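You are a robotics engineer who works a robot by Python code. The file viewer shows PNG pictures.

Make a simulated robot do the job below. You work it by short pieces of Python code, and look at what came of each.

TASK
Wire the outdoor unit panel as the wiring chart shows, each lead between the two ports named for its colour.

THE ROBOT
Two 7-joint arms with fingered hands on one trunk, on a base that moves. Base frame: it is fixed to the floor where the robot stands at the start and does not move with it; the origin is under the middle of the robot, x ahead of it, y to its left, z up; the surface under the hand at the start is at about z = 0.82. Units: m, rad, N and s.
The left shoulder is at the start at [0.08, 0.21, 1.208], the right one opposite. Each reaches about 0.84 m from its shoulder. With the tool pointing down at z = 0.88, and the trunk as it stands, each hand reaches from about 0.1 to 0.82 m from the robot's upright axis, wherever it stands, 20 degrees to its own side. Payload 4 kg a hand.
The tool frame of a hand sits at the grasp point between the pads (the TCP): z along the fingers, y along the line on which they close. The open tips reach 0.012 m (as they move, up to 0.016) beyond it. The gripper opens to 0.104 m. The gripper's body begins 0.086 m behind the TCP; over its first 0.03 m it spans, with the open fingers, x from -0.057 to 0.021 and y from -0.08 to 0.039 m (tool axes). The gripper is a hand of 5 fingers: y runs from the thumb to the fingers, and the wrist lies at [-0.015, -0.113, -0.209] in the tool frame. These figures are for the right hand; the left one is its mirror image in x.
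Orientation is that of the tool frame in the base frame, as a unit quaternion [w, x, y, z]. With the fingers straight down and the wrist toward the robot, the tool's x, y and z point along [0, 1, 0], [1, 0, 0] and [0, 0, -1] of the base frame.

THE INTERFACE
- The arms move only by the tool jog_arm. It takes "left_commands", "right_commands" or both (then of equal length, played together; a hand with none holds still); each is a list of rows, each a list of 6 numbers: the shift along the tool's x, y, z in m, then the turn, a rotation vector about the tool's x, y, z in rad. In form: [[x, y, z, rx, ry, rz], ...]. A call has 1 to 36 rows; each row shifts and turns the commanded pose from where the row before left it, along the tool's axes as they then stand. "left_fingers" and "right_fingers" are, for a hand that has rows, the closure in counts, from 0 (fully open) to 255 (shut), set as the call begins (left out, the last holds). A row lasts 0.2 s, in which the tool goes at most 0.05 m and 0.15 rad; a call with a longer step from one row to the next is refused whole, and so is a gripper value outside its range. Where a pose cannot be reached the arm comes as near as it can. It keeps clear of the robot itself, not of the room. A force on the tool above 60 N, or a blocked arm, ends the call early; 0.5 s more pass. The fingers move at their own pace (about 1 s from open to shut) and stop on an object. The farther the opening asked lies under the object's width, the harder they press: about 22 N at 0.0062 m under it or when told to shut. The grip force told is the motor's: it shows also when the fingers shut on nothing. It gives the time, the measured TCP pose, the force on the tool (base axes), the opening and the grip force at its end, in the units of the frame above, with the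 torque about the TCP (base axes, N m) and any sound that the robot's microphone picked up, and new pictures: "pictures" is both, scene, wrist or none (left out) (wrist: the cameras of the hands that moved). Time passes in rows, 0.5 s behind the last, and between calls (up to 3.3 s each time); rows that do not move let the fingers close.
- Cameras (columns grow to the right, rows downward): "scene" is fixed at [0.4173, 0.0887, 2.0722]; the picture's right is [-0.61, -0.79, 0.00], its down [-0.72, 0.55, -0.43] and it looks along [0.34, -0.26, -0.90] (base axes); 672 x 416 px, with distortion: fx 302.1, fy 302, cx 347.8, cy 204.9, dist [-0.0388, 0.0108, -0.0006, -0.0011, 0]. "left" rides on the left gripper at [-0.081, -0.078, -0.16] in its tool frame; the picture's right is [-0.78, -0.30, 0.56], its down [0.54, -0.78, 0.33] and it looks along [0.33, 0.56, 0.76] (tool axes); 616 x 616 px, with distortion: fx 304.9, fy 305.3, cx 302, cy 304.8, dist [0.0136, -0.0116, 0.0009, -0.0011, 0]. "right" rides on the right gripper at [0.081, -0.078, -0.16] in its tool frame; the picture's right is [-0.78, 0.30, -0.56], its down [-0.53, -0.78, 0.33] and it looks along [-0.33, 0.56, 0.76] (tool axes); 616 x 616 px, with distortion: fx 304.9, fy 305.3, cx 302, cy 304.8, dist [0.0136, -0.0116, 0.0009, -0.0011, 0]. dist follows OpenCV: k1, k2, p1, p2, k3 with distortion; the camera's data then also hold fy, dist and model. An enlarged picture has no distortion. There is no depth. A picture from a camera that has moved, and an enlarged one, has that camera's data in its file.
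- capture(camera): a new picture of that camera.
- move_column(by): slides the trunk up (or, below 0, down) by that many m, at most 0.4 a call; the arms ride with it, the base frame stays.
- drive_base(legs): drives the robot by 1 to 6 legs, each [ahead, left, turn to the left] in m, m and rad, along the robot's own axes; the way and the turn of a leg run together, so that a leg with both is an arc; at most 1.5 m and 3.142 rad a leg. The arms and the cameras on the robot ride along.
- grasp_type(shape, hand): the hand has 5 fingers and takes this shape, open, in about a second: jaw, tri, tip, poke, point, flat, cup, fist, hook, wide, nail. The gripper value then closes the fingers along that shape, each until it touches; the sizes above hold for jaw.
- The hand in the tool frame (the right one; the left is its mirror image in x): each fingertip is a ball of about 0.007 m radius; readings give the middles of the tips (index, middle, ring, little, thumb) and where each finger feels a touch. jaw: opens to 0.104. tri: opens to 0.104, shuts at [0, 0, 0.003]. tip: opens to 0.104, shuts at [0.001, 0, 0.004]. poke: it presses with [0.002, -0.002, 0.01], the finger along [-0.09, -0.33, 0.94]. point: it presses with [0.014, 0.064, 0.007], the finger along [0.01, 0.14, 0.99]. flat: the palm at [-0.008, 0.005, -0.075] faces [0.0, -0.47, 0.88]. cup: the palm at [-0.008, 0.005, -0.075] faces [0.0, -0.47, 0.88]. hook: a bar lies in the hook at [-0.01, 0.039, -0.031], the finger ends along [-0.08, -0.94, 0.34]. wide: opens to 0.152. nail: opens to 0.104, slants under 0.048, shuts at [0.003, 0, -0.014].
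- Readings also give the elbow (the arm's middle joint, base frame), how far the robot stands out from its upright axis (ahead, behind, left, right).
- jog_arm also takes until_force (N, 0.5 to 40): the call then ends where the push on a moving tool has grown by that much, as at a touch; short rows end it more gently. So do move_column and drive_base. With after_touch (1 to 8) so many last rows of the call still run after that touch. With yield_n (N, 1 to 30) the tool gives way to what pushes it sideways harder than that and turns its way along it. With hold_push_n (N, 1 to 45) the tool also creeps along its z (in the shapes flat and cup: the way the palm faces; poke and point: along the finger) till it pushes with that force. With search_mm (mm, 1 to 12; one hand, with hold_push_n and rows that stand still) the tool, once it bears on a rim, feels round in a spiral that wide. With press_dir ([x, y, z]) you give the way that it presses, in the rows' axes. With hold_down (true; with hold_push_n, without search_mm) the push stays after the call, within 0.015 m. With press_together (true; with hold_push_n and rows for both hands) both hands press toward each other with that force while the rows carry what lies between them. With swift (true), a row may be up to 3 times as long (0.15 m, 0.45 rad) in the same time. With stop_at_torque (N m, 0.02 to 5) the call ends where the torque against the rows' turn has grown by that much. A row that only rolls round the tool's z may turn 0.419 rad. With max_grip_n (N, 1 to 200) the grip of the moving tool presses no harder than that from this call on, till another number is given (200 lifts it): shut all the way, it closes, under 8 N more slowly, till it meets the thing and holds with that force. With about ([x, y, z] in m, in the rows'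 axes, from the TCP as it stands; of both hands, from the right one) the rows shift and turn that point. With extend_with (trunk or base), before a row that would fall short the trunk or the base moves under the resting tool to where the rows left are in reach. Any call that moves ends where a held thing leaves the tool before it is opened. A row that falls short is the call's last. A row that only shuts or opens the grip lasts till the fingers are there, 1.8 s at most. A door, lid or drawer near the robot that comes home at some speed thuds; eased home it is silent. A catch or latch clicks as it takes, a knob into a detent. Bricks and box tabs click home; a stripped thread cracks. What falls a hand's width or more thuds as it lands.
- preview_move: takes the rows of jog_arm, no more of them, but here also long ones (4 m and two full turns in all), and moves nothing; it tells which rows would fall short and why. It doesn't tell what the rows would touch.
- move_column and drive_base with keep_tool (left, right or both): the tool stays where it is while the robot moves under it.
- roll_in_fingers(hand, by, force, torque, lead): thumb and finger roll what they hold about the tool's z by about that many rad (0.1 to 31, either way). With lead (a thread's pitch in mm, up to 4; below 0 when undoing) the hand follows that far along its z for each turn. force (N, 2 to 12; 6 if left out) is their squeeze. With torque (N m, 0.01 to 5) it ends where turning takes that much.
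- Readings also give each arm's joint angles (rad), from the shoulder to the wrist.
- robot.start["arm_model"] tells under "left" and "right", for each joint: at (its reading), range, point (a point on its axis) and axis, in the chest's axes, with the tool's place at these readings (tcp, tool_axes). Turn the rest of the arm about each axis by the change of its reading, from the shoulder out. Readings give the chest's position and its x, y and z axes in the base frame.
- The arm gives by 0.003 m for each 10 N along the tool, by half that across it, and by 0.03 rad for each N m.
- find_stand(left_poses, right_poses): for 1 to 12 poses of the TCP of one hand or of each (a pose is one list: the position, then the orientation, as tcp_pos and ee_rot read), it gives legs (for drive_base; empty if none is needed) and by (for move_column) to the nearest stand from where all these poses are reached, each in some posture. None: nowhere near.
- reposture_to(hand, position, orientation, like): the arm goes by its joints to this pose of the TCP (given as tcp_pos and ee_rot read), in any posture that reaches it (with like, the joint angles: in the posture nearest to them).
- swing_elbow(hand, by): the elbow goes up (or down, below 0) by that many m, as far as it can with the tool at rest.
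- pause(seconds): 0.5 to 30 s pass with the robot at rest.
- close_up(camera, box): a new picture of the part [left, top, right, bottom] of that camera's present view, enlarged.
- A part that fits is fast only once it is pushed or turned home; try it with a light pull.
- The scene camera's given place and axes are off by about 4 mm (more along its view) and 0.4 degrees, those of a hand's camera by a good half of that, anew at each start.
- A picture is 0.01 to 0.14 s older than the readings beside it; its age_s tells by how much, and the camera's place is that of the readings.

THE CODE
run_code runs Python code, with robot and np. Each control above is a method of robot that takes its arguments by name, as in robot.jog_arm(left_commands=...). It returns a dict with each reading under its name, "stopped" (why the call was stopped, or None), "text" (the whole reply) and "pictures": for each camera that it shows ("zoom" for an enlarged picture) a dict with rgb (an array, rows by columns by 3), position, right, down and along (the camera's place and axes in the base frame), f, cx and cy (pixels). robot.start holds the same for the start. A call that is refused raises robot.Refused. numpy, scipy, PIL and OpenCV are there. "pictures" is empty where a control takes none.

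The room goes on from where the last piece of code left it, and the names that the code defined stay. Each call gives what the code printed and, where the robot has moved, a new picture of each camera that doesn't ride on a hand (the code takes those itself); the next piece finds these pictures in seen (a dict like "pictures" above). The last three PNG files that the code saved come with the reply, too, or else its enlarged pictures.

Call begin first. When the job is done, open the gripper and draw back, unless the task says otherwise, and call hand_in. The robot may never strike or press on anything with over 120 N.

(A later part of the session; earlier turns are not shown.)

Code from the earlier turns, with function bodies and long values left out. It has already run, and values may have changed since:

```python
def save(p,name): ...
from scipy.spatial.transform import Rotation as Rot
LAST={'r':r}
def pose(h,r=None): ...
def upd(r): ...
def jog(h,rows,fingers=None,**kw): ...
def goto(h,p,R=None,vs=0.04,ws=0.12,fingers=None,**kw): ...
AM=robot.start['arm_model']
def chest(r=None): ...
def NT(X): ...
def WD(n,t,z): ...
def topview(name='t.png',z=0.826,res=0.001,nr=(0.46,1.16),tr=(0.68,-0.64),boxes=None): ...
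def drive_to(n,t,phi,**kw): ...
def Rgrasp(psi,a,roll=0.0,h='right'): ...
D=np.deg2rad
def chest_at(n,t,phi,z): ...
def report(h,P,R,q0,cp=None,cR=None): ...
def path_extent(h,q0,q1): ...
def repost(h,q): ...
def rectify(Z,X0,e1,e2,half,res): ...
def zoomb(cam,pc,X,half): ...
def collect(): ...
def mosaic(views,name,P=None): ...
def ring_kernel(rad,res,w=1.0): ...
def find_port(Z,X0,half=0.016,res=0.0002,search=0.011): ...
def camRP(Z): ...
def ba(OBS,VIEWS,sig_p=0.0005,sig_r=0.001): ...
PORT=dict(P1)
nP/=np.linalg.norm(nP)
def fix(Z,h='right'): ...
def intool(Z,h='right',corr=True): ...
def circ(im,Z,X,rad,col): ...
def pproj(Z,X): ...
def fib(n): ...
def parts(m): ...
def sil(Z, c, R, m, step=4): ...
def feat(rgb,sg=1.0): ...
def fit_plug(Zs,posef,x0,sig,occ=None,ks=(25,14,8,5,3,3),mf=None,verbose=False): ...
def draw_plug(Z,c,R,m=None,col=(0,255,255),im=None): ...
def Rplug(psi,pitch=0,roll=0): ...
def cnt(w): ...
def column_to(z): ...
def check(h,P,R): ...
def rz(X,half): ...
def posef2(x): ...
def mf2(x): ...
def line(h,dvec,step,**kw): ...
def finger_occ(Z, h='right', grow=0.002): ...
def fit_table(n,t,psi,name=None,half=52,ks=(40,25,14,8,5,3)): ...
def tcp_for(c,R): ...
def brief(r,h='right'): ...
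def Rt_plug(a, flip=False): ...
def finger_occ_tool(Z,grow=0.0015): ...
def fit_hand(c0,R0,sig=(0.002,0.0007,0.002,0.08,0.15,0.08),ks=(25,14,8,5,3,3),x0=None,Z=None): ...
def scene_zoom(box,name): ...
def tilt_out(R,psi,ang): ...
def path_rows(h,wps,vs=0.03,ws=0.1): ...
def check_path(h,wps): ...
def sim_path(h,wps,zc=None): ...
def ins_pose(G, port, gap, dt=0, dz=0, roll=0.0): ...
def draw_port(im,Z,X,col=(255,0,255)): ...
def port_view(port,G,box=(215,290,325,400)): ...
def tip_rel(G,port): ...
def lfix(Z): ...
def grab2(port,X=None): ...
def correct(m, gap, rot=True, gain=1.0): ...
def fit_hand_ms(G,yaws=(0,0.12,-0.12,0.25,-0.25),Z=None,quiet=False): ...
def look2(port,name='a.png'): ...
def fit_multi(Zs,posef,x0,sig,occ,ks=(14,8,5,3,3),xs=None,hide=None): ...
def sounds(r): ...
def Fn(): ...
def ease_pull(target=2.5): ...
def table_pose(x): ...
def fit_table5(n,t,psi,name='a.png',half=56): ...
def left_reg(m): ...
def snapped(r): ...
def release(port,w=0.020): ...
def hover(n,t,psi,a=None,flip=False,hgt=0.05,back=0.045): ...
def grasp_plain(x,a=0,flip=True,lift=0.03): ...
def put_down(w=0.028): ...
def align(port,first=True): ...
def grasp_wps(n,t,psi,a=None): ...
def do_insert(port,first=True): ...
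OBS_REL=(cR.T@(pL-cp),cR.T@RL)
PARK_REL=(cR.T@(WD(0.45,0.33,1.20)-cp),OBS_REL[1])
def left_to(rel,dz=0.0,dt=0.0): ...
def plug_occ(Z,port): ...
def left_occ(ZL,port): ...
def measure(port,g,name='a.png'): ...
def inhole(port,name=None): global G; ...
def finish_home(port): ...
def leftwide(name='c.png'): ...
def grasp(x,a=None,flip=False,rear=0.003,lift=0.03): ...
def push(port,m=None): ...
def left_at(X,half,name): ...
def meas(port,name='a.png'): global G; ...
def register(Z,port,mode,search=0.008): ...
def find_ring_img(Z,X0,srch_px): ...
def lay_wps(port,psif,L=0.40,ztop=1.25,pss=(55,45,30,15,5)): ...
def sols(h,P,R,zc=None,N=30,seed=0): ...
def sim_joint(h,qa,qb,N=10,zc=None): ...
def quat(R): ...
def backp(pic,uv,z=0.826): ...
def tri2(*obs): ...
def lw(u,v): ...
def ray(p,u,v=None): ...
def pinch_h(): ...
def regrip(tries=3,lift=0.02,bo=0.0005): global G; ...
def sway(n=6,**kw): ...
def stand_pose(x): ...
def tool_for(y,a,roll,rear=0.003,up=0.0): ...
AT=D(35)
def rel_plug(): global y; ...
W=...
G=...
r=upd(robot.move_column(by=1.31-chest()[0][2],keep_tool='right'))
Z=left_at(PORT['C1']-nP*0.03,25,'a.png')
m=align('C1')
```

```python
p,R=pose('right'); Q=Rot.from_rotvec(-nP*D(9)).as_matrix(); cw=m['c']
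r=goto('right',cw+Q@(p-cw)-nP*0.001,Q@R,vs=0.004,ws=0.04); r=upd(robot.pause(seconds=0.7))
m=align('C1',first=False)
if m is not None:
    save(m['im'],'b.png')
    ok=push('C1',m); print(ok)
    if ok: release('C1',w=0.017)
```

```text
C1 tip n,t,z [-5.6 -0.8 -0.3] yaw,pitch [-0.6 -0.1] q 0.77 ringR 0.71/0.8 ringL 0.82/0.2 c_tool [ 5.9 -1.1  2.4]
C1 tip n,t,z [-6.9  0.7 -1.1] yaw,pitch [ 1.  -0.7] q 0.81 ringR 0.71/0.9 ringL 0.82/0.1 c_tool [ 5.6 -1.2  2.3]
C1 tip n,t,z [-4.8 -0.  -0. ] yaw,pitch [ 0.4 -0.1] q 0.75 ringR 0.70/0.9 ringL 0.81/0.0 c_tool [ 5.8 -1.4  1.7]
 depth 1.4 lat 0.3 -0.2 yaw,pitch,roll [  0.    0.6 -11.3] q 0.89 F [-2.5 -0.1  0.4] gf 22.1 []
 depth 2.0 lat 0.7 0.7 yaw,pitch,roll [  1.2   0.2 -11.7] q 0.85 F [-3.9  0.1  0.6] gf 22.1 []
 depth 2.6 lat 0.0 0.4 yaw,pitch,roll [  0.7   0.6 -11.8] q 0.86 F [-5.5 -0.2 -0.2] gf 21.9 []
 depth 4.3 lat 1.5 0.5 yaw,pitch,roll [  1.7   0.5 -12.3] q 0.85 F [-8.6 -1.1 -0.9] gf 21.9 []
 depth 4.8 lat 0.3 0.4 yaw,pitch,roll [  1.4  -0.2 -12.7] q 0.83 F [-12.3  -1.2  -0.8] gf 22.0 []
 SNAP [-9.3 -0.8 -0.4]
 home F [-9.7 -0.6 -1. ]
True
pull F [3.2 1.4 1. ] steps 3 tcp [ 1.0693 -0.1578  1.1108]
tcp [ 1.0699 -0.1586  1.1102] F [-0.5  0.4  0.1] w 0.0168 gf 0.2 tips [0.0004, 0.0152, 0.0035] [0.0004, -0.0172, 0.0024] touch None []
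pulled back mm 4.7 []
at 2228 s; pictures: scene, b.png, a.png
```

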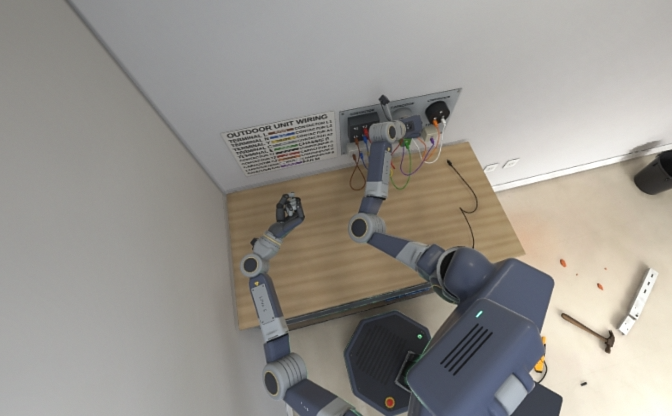

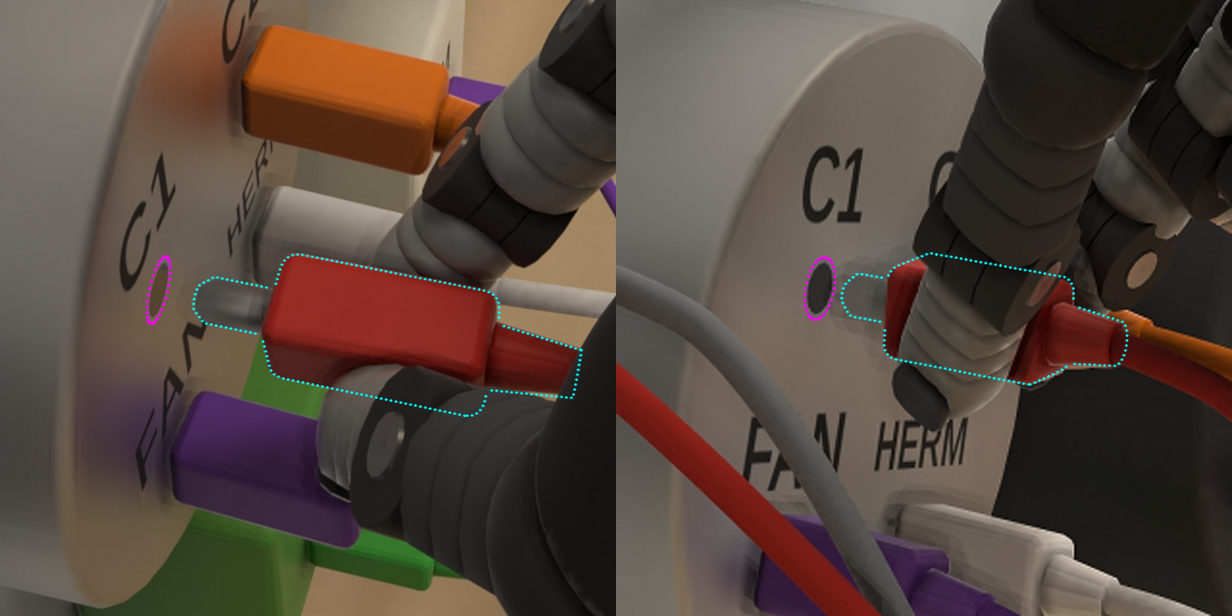

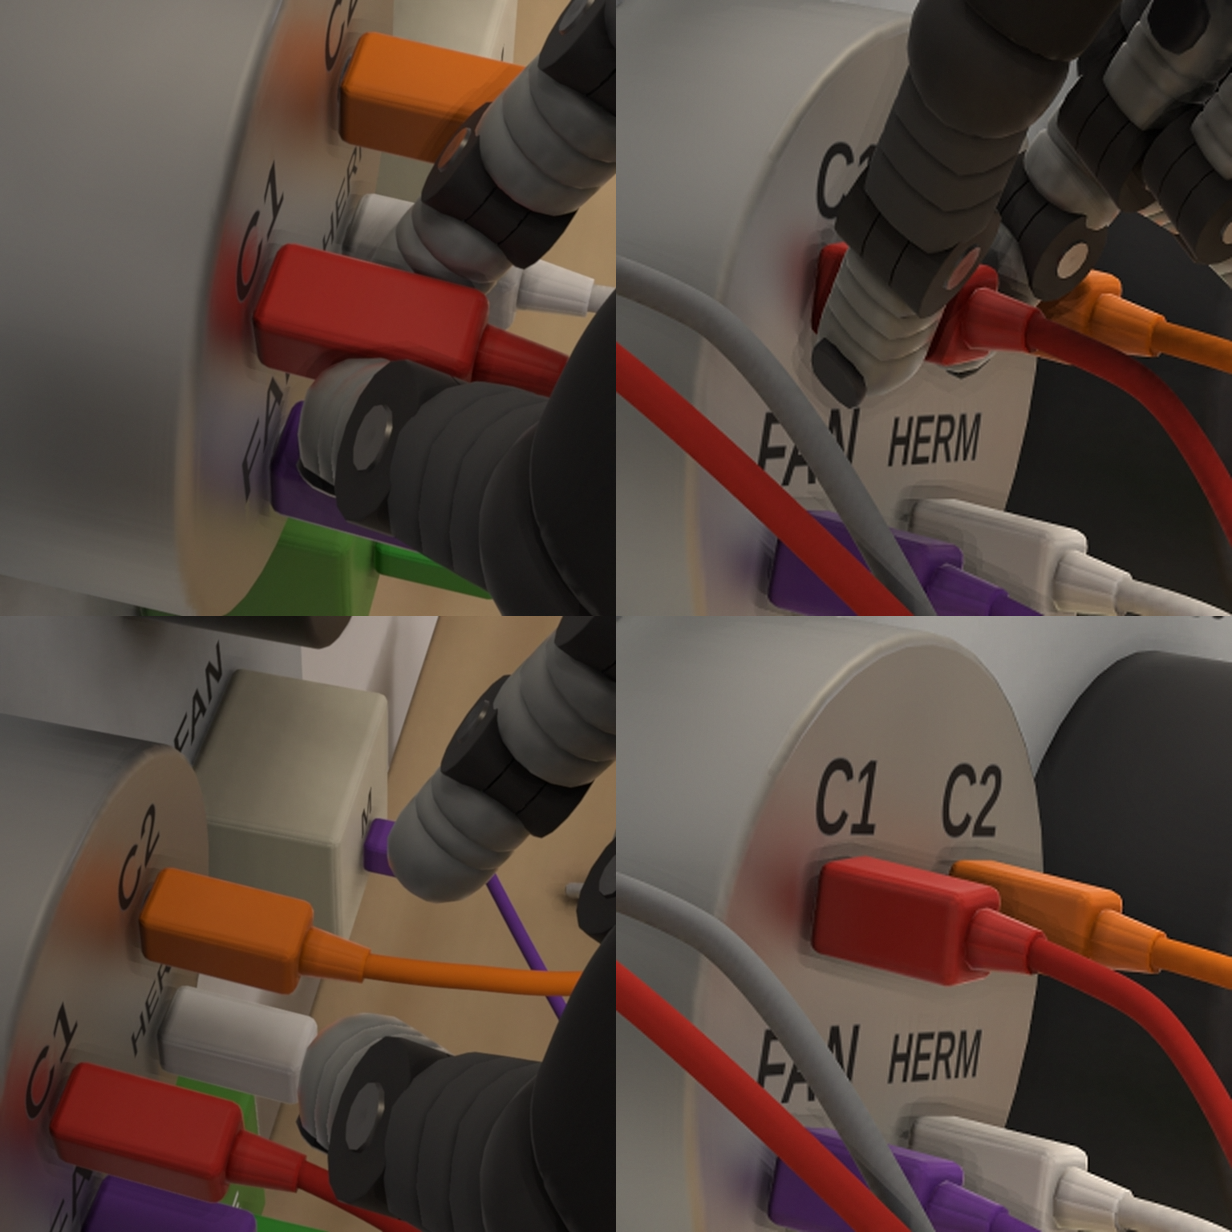

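```python
import inspect
r=goto('right',WD(0.95,-0.12,1.25),Rgrasp(D(10),D(35)),vs=0.025)
brief(LAST['r'])
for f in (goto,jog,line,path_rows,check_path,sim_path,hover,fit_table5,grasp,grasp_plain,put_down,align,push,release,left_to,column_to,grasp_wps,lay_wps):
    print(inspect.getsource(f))
```

```text
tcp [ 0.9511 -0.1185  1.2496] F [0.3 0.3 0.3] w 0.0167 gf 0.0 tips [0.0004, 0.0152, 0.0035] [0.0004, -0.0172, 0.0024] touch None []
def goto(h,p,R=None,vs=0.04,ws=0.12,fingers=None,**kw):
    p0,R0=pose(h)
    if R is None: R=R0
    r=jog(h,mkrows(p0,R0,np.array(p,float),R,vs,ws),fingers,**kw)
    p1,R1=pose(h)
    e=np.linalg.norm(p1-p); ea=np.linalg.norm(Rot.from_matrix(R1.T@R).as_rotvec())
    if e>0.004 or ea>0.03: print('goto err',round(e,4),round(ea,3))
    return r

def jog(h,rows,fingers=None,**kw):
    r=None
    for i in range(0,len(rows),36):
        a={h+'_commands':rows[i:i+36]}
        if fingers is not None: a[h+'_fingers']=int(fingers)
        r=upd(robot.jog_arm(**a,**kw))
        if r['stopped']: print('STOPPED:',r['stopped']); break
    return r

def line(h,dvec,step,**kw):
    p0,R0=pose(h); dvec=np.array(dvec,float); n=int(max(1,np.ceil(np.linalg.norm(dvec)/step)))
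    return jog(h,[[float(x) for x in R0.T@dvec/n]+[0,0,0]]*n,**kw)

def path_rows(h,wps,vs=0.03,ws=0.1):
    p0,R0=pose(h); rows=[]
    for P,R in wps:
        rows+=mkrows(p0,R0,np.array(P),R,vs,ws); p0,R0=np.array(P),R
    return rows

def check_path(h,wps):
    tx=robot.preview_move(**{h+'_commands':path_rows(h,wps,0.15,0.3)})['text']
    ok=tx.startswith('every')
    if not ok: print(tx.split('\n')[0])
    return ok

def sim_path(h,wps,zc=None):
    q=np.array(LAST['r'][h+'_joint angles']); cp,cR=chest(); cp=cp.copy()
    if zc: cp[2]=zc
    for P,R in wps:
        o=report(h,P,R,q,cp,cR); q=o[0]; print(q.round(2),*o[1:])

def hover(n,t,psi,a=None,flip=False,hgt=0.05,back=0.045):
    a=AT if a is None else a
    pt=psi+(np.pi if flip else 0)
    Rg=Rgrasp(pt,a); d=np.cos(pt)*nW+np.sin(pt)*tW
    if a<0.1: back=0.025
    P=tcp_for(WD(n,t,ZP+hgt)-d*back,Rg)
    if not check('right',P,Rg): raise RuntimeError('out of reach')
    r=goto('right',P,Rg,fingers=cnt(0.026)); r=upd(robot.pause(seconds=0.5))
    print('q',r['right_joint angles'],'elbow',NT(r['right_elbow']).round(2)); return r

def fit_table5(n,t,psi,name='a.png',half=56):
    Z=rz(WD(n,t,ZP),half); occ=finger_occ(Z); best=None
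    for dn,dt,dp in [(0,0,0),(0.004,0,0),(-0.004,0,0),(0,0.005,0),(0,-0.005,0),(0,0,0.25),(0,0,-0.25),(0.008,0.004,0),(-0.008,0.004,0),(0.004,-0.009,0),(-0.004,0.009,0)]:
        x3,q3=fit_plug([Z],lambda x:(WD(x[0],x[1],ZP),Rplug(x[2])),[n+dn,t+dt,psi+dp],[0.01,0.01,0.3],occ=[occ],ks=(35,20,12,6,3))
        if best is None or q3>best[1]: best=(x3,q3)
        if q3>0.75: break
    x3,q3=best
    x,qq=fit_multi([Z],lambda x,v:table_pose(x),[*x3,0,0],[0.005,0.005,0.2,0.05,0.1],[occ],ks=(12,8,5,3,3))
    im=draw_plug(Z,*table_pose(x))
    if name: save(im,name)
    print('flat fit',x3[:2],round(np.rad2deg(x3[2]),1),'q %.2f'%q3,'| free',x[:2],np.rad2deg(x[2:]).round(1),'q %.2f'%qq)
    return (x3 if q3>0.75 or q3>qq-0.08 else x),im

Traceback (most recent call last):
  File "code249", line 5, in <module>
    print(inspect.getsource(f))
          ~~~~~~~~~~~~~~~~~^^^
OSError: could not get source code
at 2229 s; pictures: scene
```

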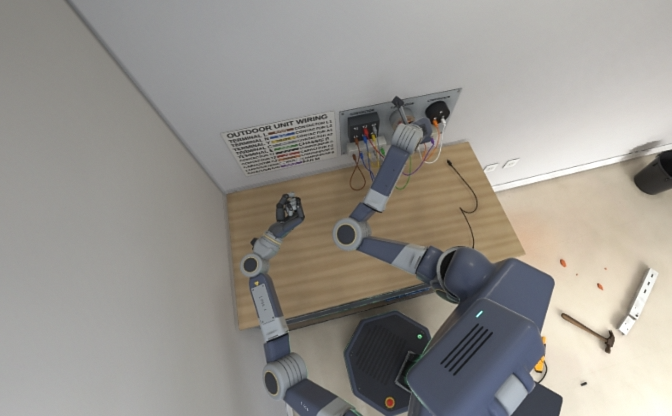

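```python
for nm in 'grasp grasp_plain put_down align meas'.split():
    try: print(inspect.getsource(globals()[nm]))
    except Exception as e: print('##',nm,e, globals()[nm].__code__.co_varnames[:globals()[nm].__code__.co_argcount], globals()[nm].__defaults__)
left_to(PARK_REL)
_=topview('t.png')
print(LAST['r']['right_joint angles'], chest()[0])
```

```text
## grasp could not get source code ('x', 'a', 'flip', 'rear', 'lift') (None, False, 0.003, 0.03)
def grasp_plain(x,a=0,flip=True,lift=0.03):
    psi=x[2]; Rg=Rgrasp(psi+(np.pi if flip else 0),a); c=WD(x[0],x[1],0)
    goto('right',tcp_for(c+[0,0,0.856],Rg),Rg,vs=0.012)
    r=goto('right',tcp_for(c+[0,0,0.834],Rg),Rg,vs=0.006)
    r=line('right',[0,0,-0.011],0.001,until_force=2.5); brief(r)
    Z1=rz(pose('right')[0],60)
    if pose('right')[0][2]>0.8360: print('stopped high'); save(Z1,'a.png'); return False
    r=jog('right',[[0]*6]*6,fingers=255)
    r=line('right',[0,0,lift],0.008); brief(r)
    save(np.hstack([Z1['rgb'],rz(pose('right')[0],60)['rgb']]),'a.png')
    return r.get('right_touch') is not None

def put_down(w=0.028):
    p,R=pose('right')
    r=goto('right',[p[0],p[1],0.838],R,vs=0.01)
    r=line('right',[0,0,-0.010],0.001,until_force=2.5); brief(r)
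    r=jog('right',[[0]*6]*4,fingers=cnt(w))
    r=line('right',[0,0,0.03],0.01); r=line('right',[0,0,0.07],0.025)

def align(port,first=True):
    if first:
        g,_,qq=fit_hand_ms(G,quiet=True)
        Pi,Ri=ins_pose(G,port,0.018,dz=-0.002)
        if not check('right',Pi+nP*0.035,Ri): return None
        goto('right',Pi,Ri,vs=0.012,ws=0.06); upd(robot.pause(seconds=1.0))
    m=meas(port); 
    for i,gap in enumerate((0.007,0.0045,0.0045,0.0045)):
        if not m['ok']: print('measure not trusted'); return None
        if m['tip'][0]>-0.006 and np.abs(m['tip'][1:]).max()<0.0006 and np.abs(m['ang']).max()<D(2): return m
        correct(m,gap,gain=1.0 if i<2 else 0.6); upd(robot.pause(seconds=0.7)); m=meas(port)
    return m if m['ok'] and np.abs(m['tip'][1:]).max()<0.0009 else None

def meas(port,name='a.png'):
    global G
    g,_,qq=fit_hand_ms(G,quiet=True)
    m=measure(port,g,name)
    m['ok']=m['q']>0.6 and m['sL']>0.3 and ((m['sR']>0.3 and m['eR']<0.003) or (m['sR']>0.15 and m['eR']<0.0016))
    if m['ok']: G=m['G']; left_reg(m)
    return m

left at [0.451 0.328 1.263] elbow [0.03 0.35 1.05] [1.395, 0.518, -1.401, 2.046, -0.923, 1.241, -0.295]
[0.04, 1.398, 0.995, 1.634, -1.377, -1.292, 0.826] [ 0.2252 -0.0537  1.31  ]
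at 2234 s; pictures: scene, t.png
```

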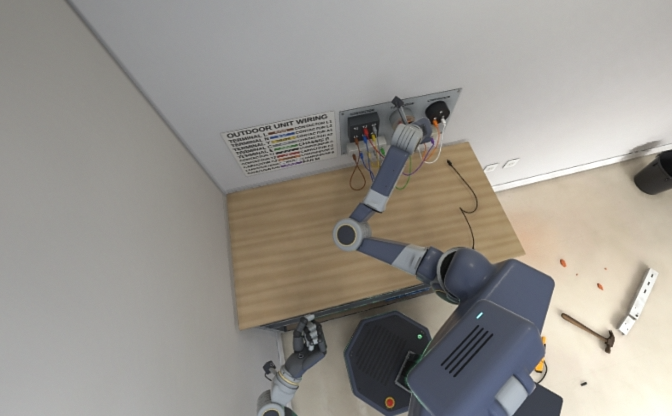

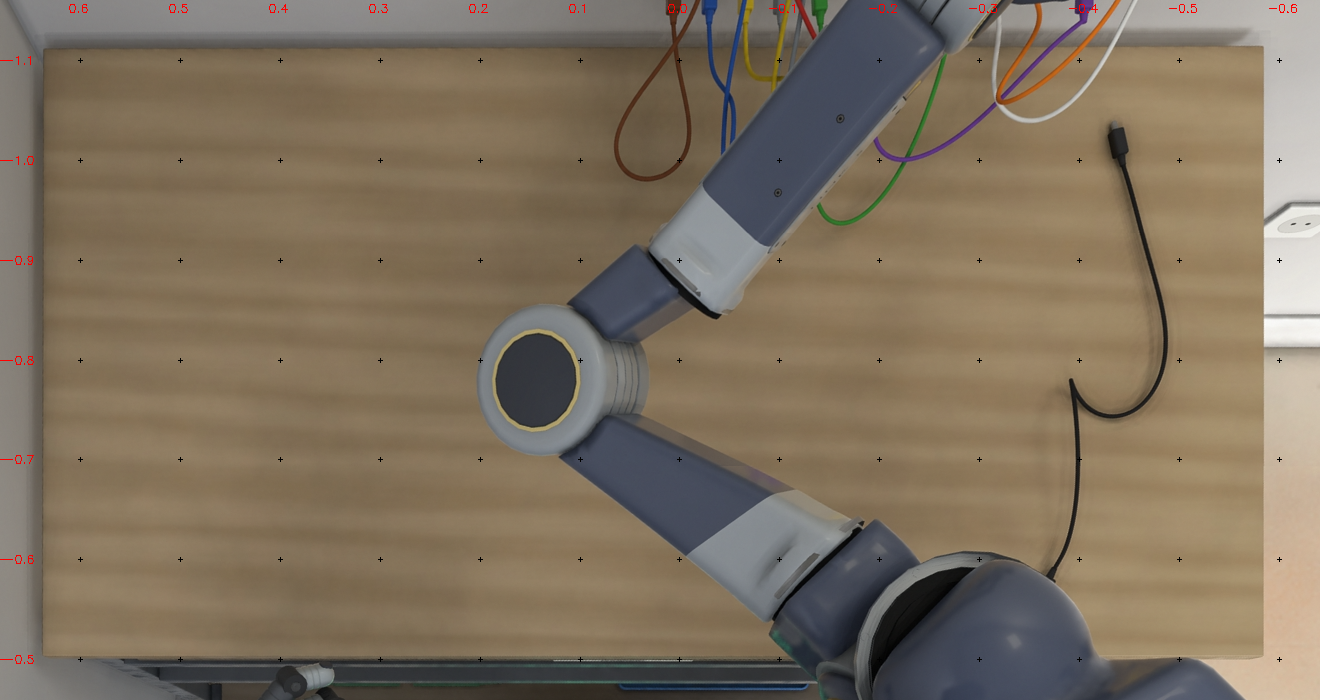

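```python
print(NT(LAST['r']['right_elbow']).round(2))
wps=[(WD(0.85,-0.2,1.2),Rgrasp(D(0),D(25))),(WD(0.72,-0.3,1.08),Rgrasp(D(-15),D(10))),(WD(0.6,-0.36,0.98),Rgrasp(D(-30),0)),(WD(0.572,-0.363,0.88),Rgrasp(D(-30),0)),(WD(0.572,-0.363,0.83),Rgrasp(D(-30),0))]
sim_path('right',wps)
print(check_path('right',wps))
```

```text
[0.63 0.16 1.25]
[ 0.09  1.32  1.08  1.86 -1.45 -1.35  0.66] 0.0 0.0 [0.64 0.15 1.23] [ 0.75 -0.09  1.38]
[ 0.26  1.11  1.36  1.97 -1.38 -1.28  0.55] 0.0 0.0 [0.65 0.1  1.17] [ 0.7  -0.18  1.28]
[ 0.48  0.91  1.61  1.9  -1.28 -1.19  0.59] 0.0 0.0 [0.65 0.04 1.13] [ 0.64 -0.25  1.19]
[ 0.4   0.75  1.88  1.75 -1.11 -0.97  0.7 ] 0.0 0.0 [0.62 0.04 1.09] [ 0.62 -0.26  1.09]
[ 0.39  0.69  1.94  1.61 -1.11 -0.87  0.81] 0.0 0.0 [0.6  0.04 1.08] [ 0.62 -0.26  1.04]
True
at 2234 s; pictures: scene
```

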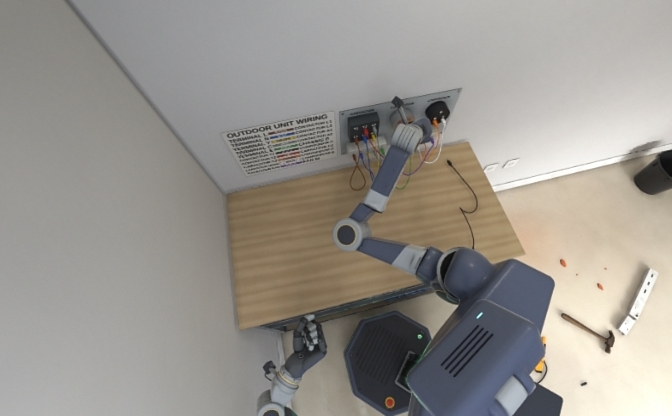

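```python
r=jog('right',path_rows('right',wps[:3],0.03,0.1)); brief(r)
hover(0.572,-0.363,D(150),a=0,flip=True)
x,im=fit_table5(0.572,-0.363,D(150),'a.png')
save(robot.capture(camera='right')['pictures']['right'],'b.png')
```

```text
tcp [ 0.5998 -0.3611  0.9785] F [0.5 0.3 0.3] w 0.0167 gf 0.1 tips [0.0004, 0.0152, 0.0035] [0.0004, -0.0172, 0.0024] touch None []
q [0.325, 0.724, 1.972, 1.833, -1.03, -0.969, 0.649] elbow [0.61 0.06 1.09]
flat fit [ 0.5695 -0.3534] 152.2 q 0.32 | free [ 0.5699 -0.353 ] [152.   -1.2  -6.8] q 0.50
at 2240 s; pictures: scene, a.png, b.png
```

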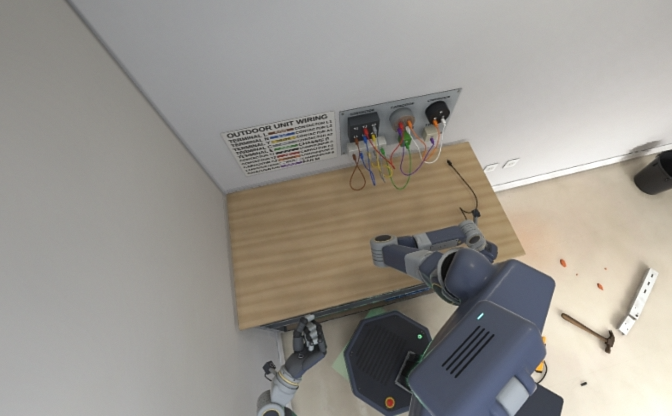

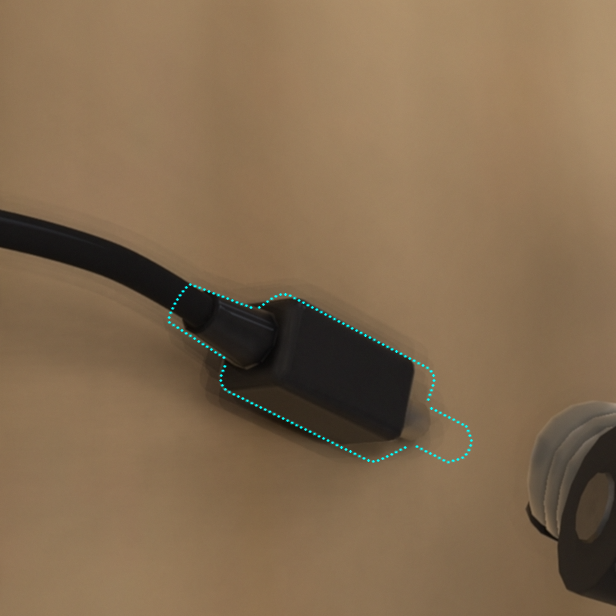

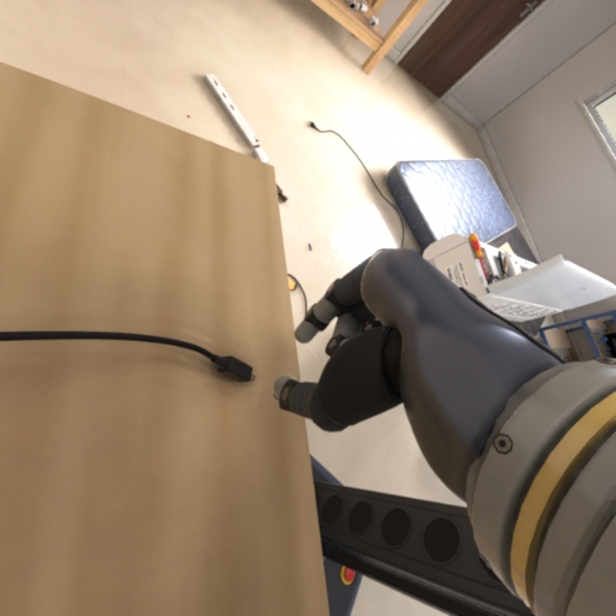

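```python
Z1=rz(WD(0.570,-0.353,0.83),56); occ1=finger_occ(Z1)
p,R=pose('right')
r=goto('right',p+WD(-0.03,-0.06,0.01),R,vs=0.02); upd(robot.pause(seconds=0.6))
Z2=rz(WD(0.570,-0.353,0.83),56); occ2=finger_occ(Z2)
save(np.hstack([Z1['rgb'],Z2['rgb']]),'a.png')
```

```text
at 2242 s; pictures: scene, a.png
```

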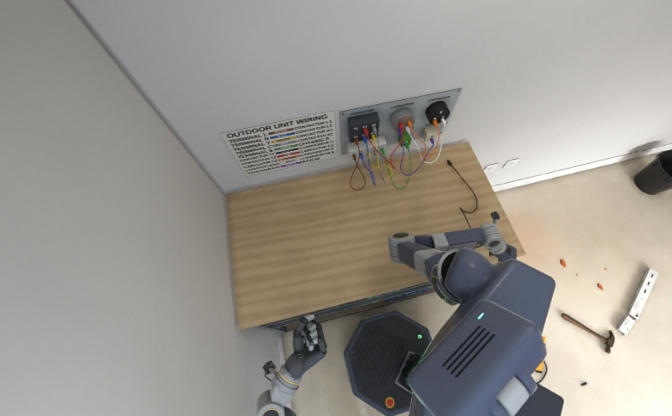

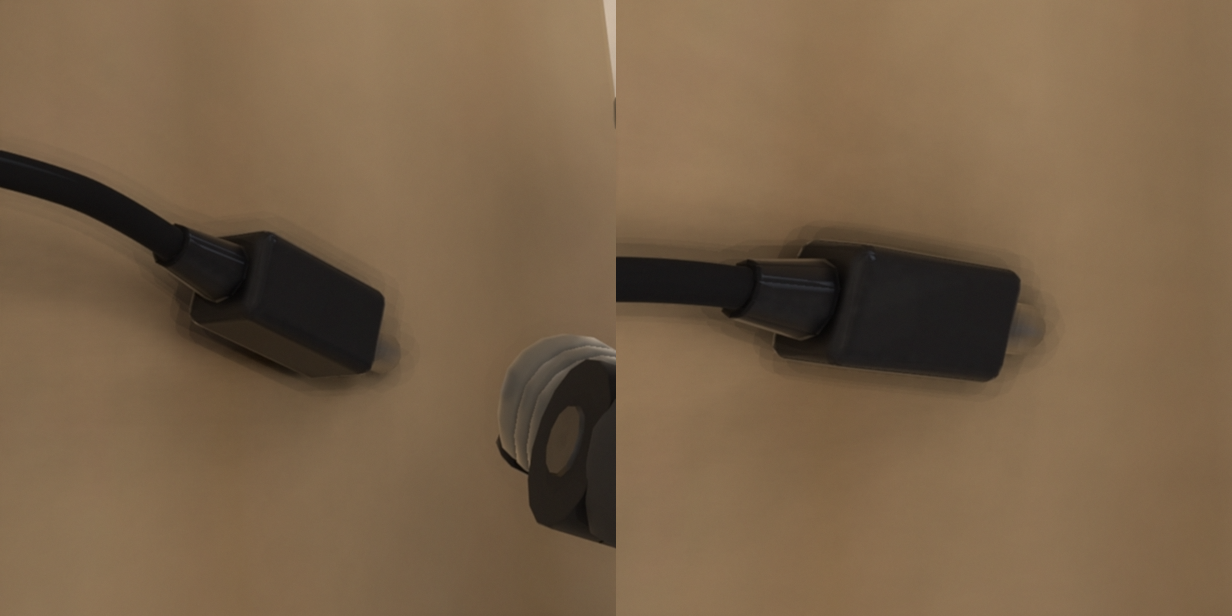

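```python
best=None
for pit in (-0.35,-0.2,0,0.2,0.35):
    for dn,dt in ((0,0),(0.002,-0.002)):
        x,qq=fit_multi([Z1,Z2],lambda x,v:table_pose(x),[0.570+dn,-0.353+dt,D(152),pit,0],[0.005,0.005,0.2,0.2,0.1],[occ1,occ2],ks=(25,14,8,5,3,3))
        print(x[:2],np.rad2deg(x[2:]).round(1),round(qq,2))
        if best is None or qq>best[1]: best=(x,qq)
x=best[0]; print(NT(table_pose(x)[0]))
save(np.hstack([draw_plug(Z1,*table_pose(x)),draw_plug(Z2,*table_pose(x))]),'a.png')
```

```text
[ 0.5729 -0.3533] [161.  -25.7  -2.3] 0.7
[ 0.5729 -0.3533] [161.  -25.7  -2.4] 0.71
[ 0.5729 -0.3533] [161.  -25.7  -2.4] 0.7
[ 0.5729 -0.3533] [161.  -25.6  -2.3] 0.69
[ 0.5729 -0.3533] [161.  -25.6  -2.5] 0.71
[ 0.5729 -0.3533] [161.  -25.6  -2.6] 0.71
[ 0.5729 -0.3533] [161.  -25.5  -2.5] 0.7
[ 0.5729 -0.3532] [161.  -25.5  -2.5] 0.69
[ 0.573  -0.3533] [160.9 -23.9  -2.8] 0.66
[ 0.5727 -0.3544] [152.1   1.3  -7.8] 0.32
[ 0.5729 -0.3533  0.8313]
at 2242 s; pictures: a.png
```

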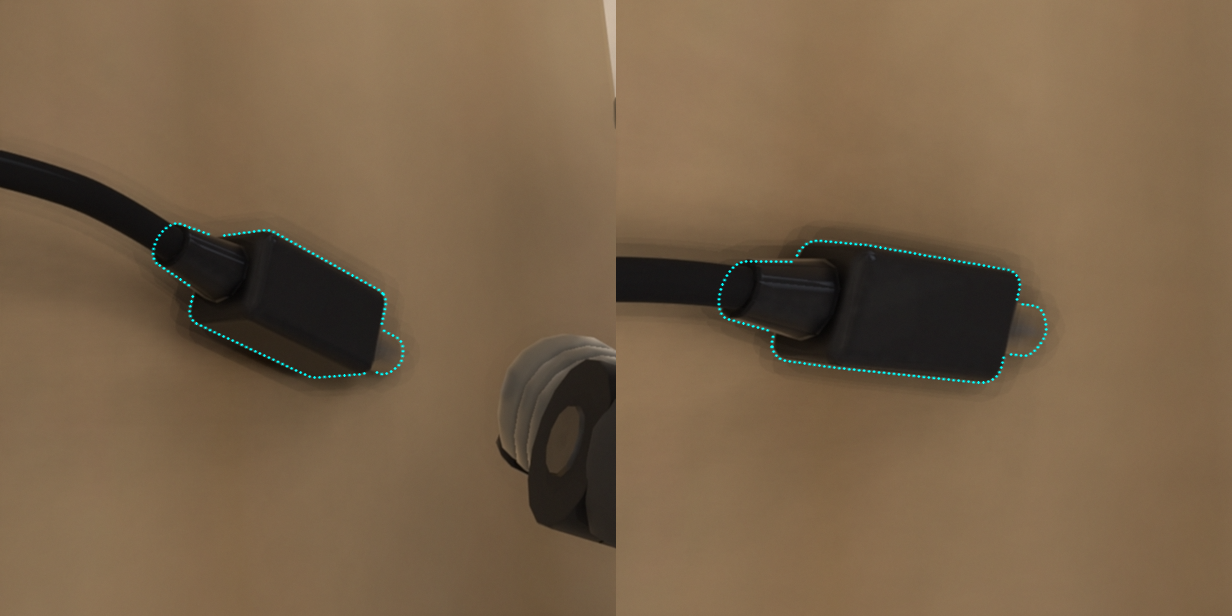

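```python
psi=x[2]; Rg=Rgrasp(psi+np.pi,0); c=WD(x[0],x[1],0)
goto('right',tcp_for(c+[0,0,0.862],Rg),Rg,vs=0.015)
r=goto('right',tcp_for(c+[0,0,0.834],Rg),Rg,vs=0.006)
r=line('right',[0,0,-0.011],0.001,until_force=2.5); brief(r)
Za=rz(pose('right')[0],60)
if pose('right')[0][2]<0.836:
    r=line('right',[0,0,0.003],0.001)
    r=jog('right',[[0]*6]*6,fingers=255); brief(r)
    r=line('right',[0,0,0.03],0.008); r=upd(robot.pause(seconds=0.6)); brief(r)
save(np.hstack([Za['rgb'],rz(pose('right')[0],60)['rgb']]),'a.png')
```

```text
STOPPED: stopped in row 7 (right hand): the force on the tool changed by as much as was asked; the commanded pose now lies on the row's line, as far along as the tool got
tcp [ 0.5738 -0.3533  0.8328] F [ 0.3 -0.4  1.1] w 0.0269 gf 0.0 tips [0.0, 0.0207, 0.0033] [0.0002, -0.0212, 0.0035] touch [[0.0028, 0.0217, 0.0121], None, None, None, None] []
tcp [ 0.5737 -0.3532  0.8348] F [0.7 0.5 0.6] w 0.005 gf 22.2 tips [0.0004, 0.0086, 0.0037] [0.0036, -0.0119, 0.0028] touch [[0.0021, 0.005, 0.0043], None, None, None, [0.0027, -0.0069, 0.0037]] []
tcp [ 0.5732 -0.3539  0.8647] F [0.  0.2 0.2] w 0.005 gf 21.8 tips [0.0004, 0.0086, 0.0037] [-0.0015, -0.0125, 0.0021] touch [[0.0014, 0.0047, 0.0043], None, None, None, [-0.0006, -0.0075, 0.0034]] []
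at 2252 s; pictures: scene, a.png
```

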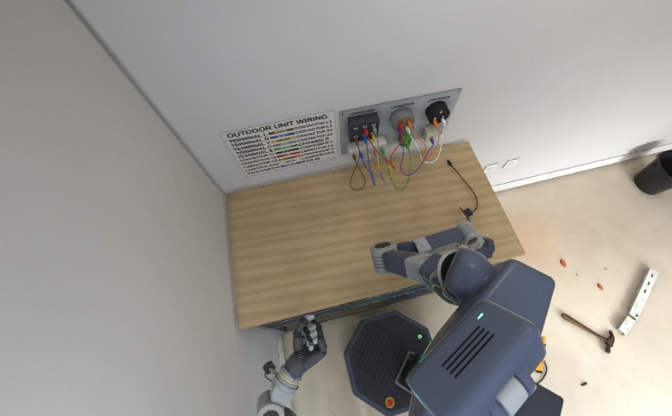

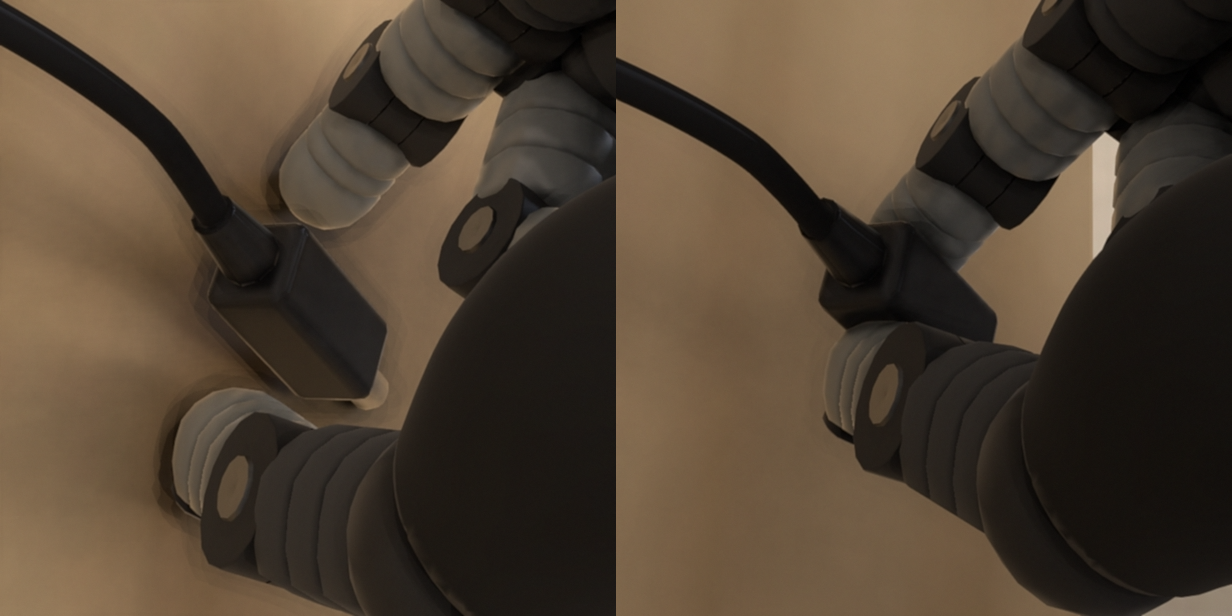

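```python
sway(6)
save(rz(pose('right')[0],60),'a.png')
wps=[(WD(0.58,-0.25,0.90),Rgrasp(D(-10),0)),(WD(0.60,-0.10,0.93),Rgrasp(D(10),0)),(WD(0.68,0.05,0.96),Rgrasp(D(35),0)),(WD(0.78,0.22,1.0),Rgrasp(D(55),0)),(WD(0.82,0.40,1.05),Rgrasp(D(70),0)),(WD(0.82,0.40,1.2),Rgrasp(D(70),0))]
sim_path('right',wps); print(check_path('right',wps))
```

```text
[(0.0004, -0.0014, 0.0202, 22.1), (0.0004, 0.0, 0.0198, 21.4), (0.0004, 0.0026, 0.0208, 22.5), (0.0004, 0.0025, 0.0211, 21.9), (0.0004, -0.0007, 0.0197, 22.2), (0.0004, -0.0021, 0.0204, 21.9)]
[-0.2   0.93  2.29  2.09 -0.92 -0.81  0.44] 0.0 0.0 [0.56 0.16 1.14] [ 0.58 -0.14  1.11]
[-0.75  1.37  2.43  2.24 -1.29 -0.54  0.76] 0.0 0.0 [0.43 0.24 1.27] [0.57 0.01 1.14]
[-1.04  1.42  2.08  2.   -1.79 -0.75  1.03] 0.0 0.0 [0.34 0.23 1.27] [0.6  0.13 1.17]
[-0.86  1.45  1.8   1.45 -2.04 -0.92  1.04] 0.0 0.0 [0.39 0.24 1.28] [0.68 0.27 1.21]
[-0.58  1.5   1.65  0.66 -2.19 -1.19  1.22] 0.0 0.0 [0.47 0.24 1.29] [0.71 0.42 1.26]
[-0.56  1.76  1.58  0.6  -2.26 -1.42  1.09] 0.0 0.0 [0.48 0.24 1.37] [0.71 0.42 1.41]
True
at 2258 s; pictures: scene, a.png
```

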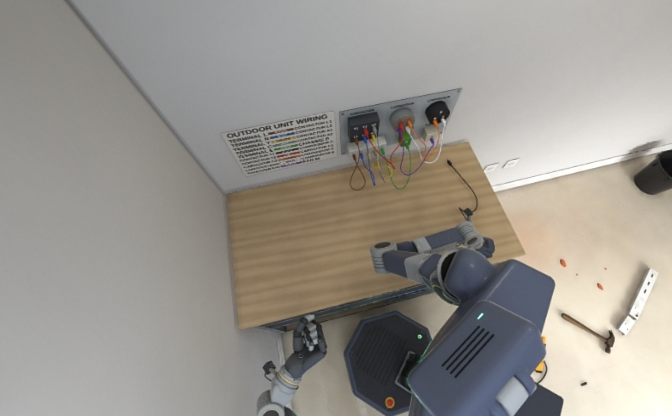

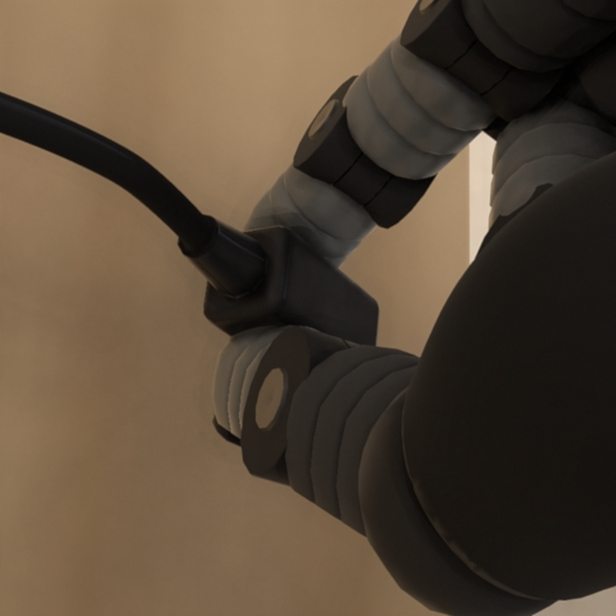

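```python
for n,t,ps in [(0.85,-0.45,-20),(0.80,-0.45,-35),(0.78,-0.42,-50),(0.74,-0.38,-65),(0.70,-0.3,-75)]:
    print('---',n,t,ps)
    for zc in (1.31,):
        sim_path('right',grasp_wps(n,t,D(ps)),zc)
    print(check_path('right',grasp_wps(n,t,D(ps))))
print(np.array(AM['right']['range']))
```

```text
--- 0.85 -0.45 -20
[ 0.64  0.89  1.75  1.3  -0.86 -0.41  0.76] 0.0 0.0 [0.66 0.   1.13] [ 0.72 -0.28  1.05]
[ 0.83  0.84  1.6   0.93 -1.35 -0.31  1.34] 0.0 0.001 [ 0.65 -0.04  1.11] [ 0.76 -0.3   0.99]
True
--- 0.8 -0.45 -35
[ 0.5   0.8   1.71  1.37 -1.27 -0.54  1.45] 0.0 0.0 [0.63 0.03 1.1 ] [ 0.72 -0.25  1.05]
[ 0.74  0.74  1.51  1.01 -1.54 -0.52  1.84] 0.0 0.0 [ 0.63 -0.02  1.09] [ 0.75 -0.28  0.99]
True
--- 0.78 -0.42 -50
[ 0.36  0.69  1.55  1.35 -1.47 -0.91  2.01] 0.0 0.0 [0.6  0.05 1.08] [ 0.75 -0.21  1.05]
[ 0.65  0.7   1.4   1.   -1.63 -0.83  2.23] 0.0 0.0 [ 0.62 -0.01  1.08] [ 0.78 -0.24  0.99]
True
--- 0.74 -0.38 -65
[ 0.23  0.68  1.55  1.36 -1.55 -1.19  2.3 ] 0.0 0.0 [0.58 0.06 1.08] [ 0.77 -0.17  1.05]
[ 0.52  0.68  1.44  1.04 -1.64 -1.08  2.45] 0.0 0.0 [0.61 0.02 1.08] [ 0.79 -0.21  0.99]
True
--- 0.7 -0.3 -75
[-0.06  0.7   1.67  1.43 -1.58 -1.42  2.53] 0.0 0.0 [0.55 0.11 1.08] [ 0.76 -0.1   1.05]
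[ 0.19  0.66  1.6   1.19 -1.6  -1.3   2.62] 0.0 0.0 [0.57 0.07 1.07] [ 0.77 -0.14  0.99]
True
[[-1.8675  1.8675]
 [-1.1519  2.1642]
 [-2.5656  2.5656]
 [ 0.0349  2.5656]
 [-2.8623  2.8623]
 [-2.0071  2.0071]
 [-3.002   3.002 ]]
at 2258 s; pictures: scene
```

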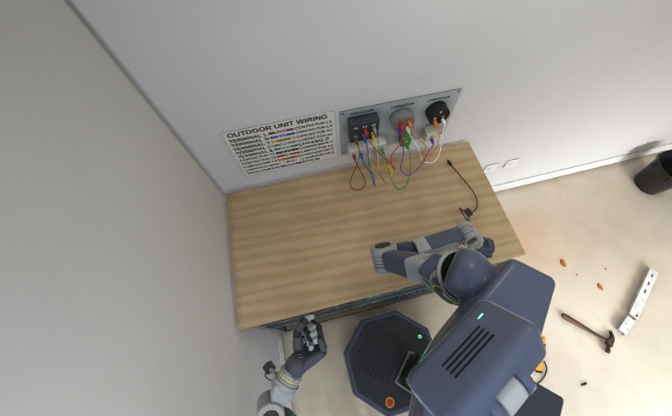

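```python
wps=[(WD(0.575,-0.25,0.858),Rgrasp(D(-27),0)),(WD(0.60,-0.09,0.858),Rgrasp(D(-36),0))]
sim_path('right',wps); ok=check_path('right',wps); print(ok)
if ok:
    r=jog('right',path_rows('right',wps[:1],0.012,0.05)); brief(r); print(r['right_joint angles'],NT(r['right_elbow']).round(2))
_=topview('t.png',nr=(0.46,1.16),tr=(0.3,-0.64))
save(rz(pose('right')[0],60),'a.png')
```

```text
[-0.1   0.92  2.27  1.9  -1.21 -0.81  0.92] 0.0 0.0 [0.57 0.15 1.14] [ 0.61 -0.14  1.07]
[-0.54  1.14  2.28  1.82 -1.64 -1.07  1.74] 0.0 0.0 [0.48 0.22 1.2 ] [0.65 0.01 1.07]
True
tcp [ 0.5755 -0.25    0.8585] F [-0.6 -0.7 -0.6] w 0.0056 gf 22.1 tips [0.0004, 0.0086, 0.0037] [0.0006, -0.0119, 0.0013] touch [[0.001, 0.0045, 0.0041], None, None, None, [0.0011, -0.0079, 0.0031]] []
[-0.08, 0.934, 2.274, 1.909, -1.206, -0.792, 0.895] [0.58 0.15 1.14]
at 2260 s; pictures: scene, t.png, a.png
```

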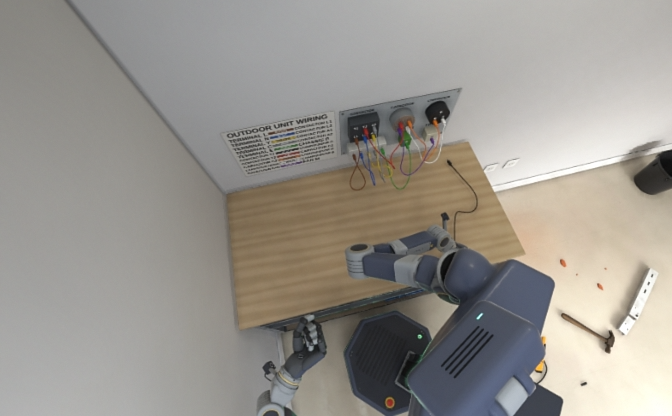

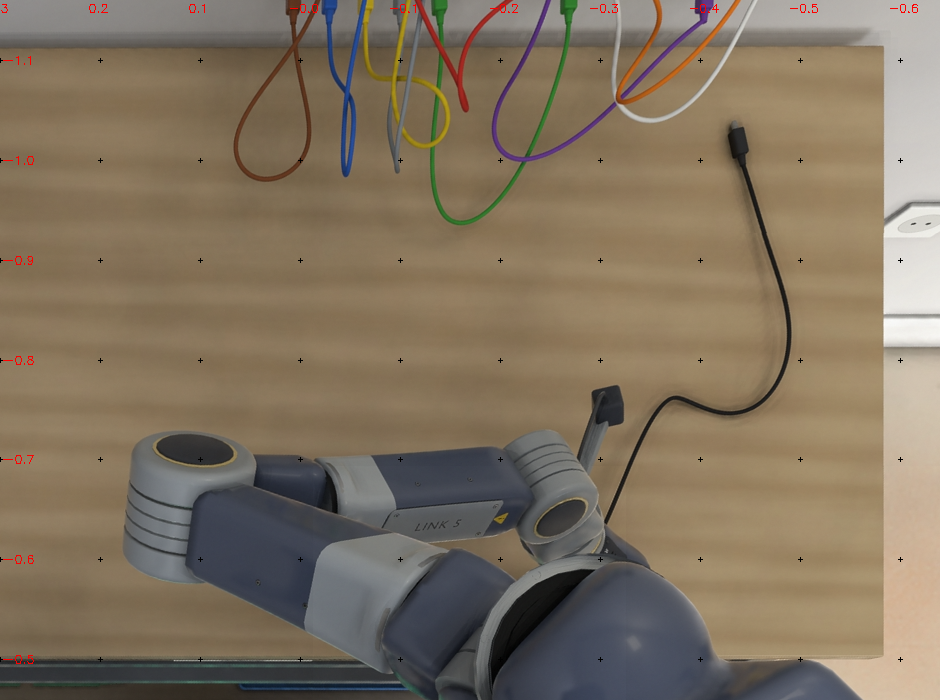

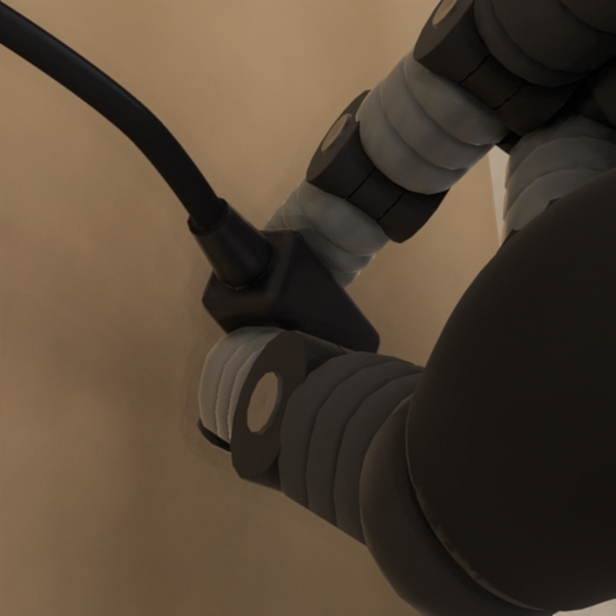

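```python
r=jog('right',path_rows('right',[(WD(0.60,-0.09,0.858),Rgrasp(D(-30),0))],0.012,0.05)); brief(r); print(r['right_joint angles'],NT(r['right_elbow']).round(2))
_=topview('t.png',nr=(0.46,1.16),tr=(0.3,-0.64))
save(rz(pose('right')[0],60),'a.png')
```

```text
tcp [ 0.6016 -0.0885  0.8581] F [ 0.1 -0.6 -0.5] w 0.0056 gf 21.9 tips [0.0004, 0.0086, 0.0037] [0.0006, -0.0119, 0.0013] touch [[0.0009, 0.0035, 0.0044], None, None, None, [0.0007, -0.0087, 0.0027]] []
[-0.494, 1.241, 2.363, 1.859, -1.721, -0.885, 1.677] [0.5  0.23 1.22]
at 2264 s; pictures: scene, t.png, a.png
```

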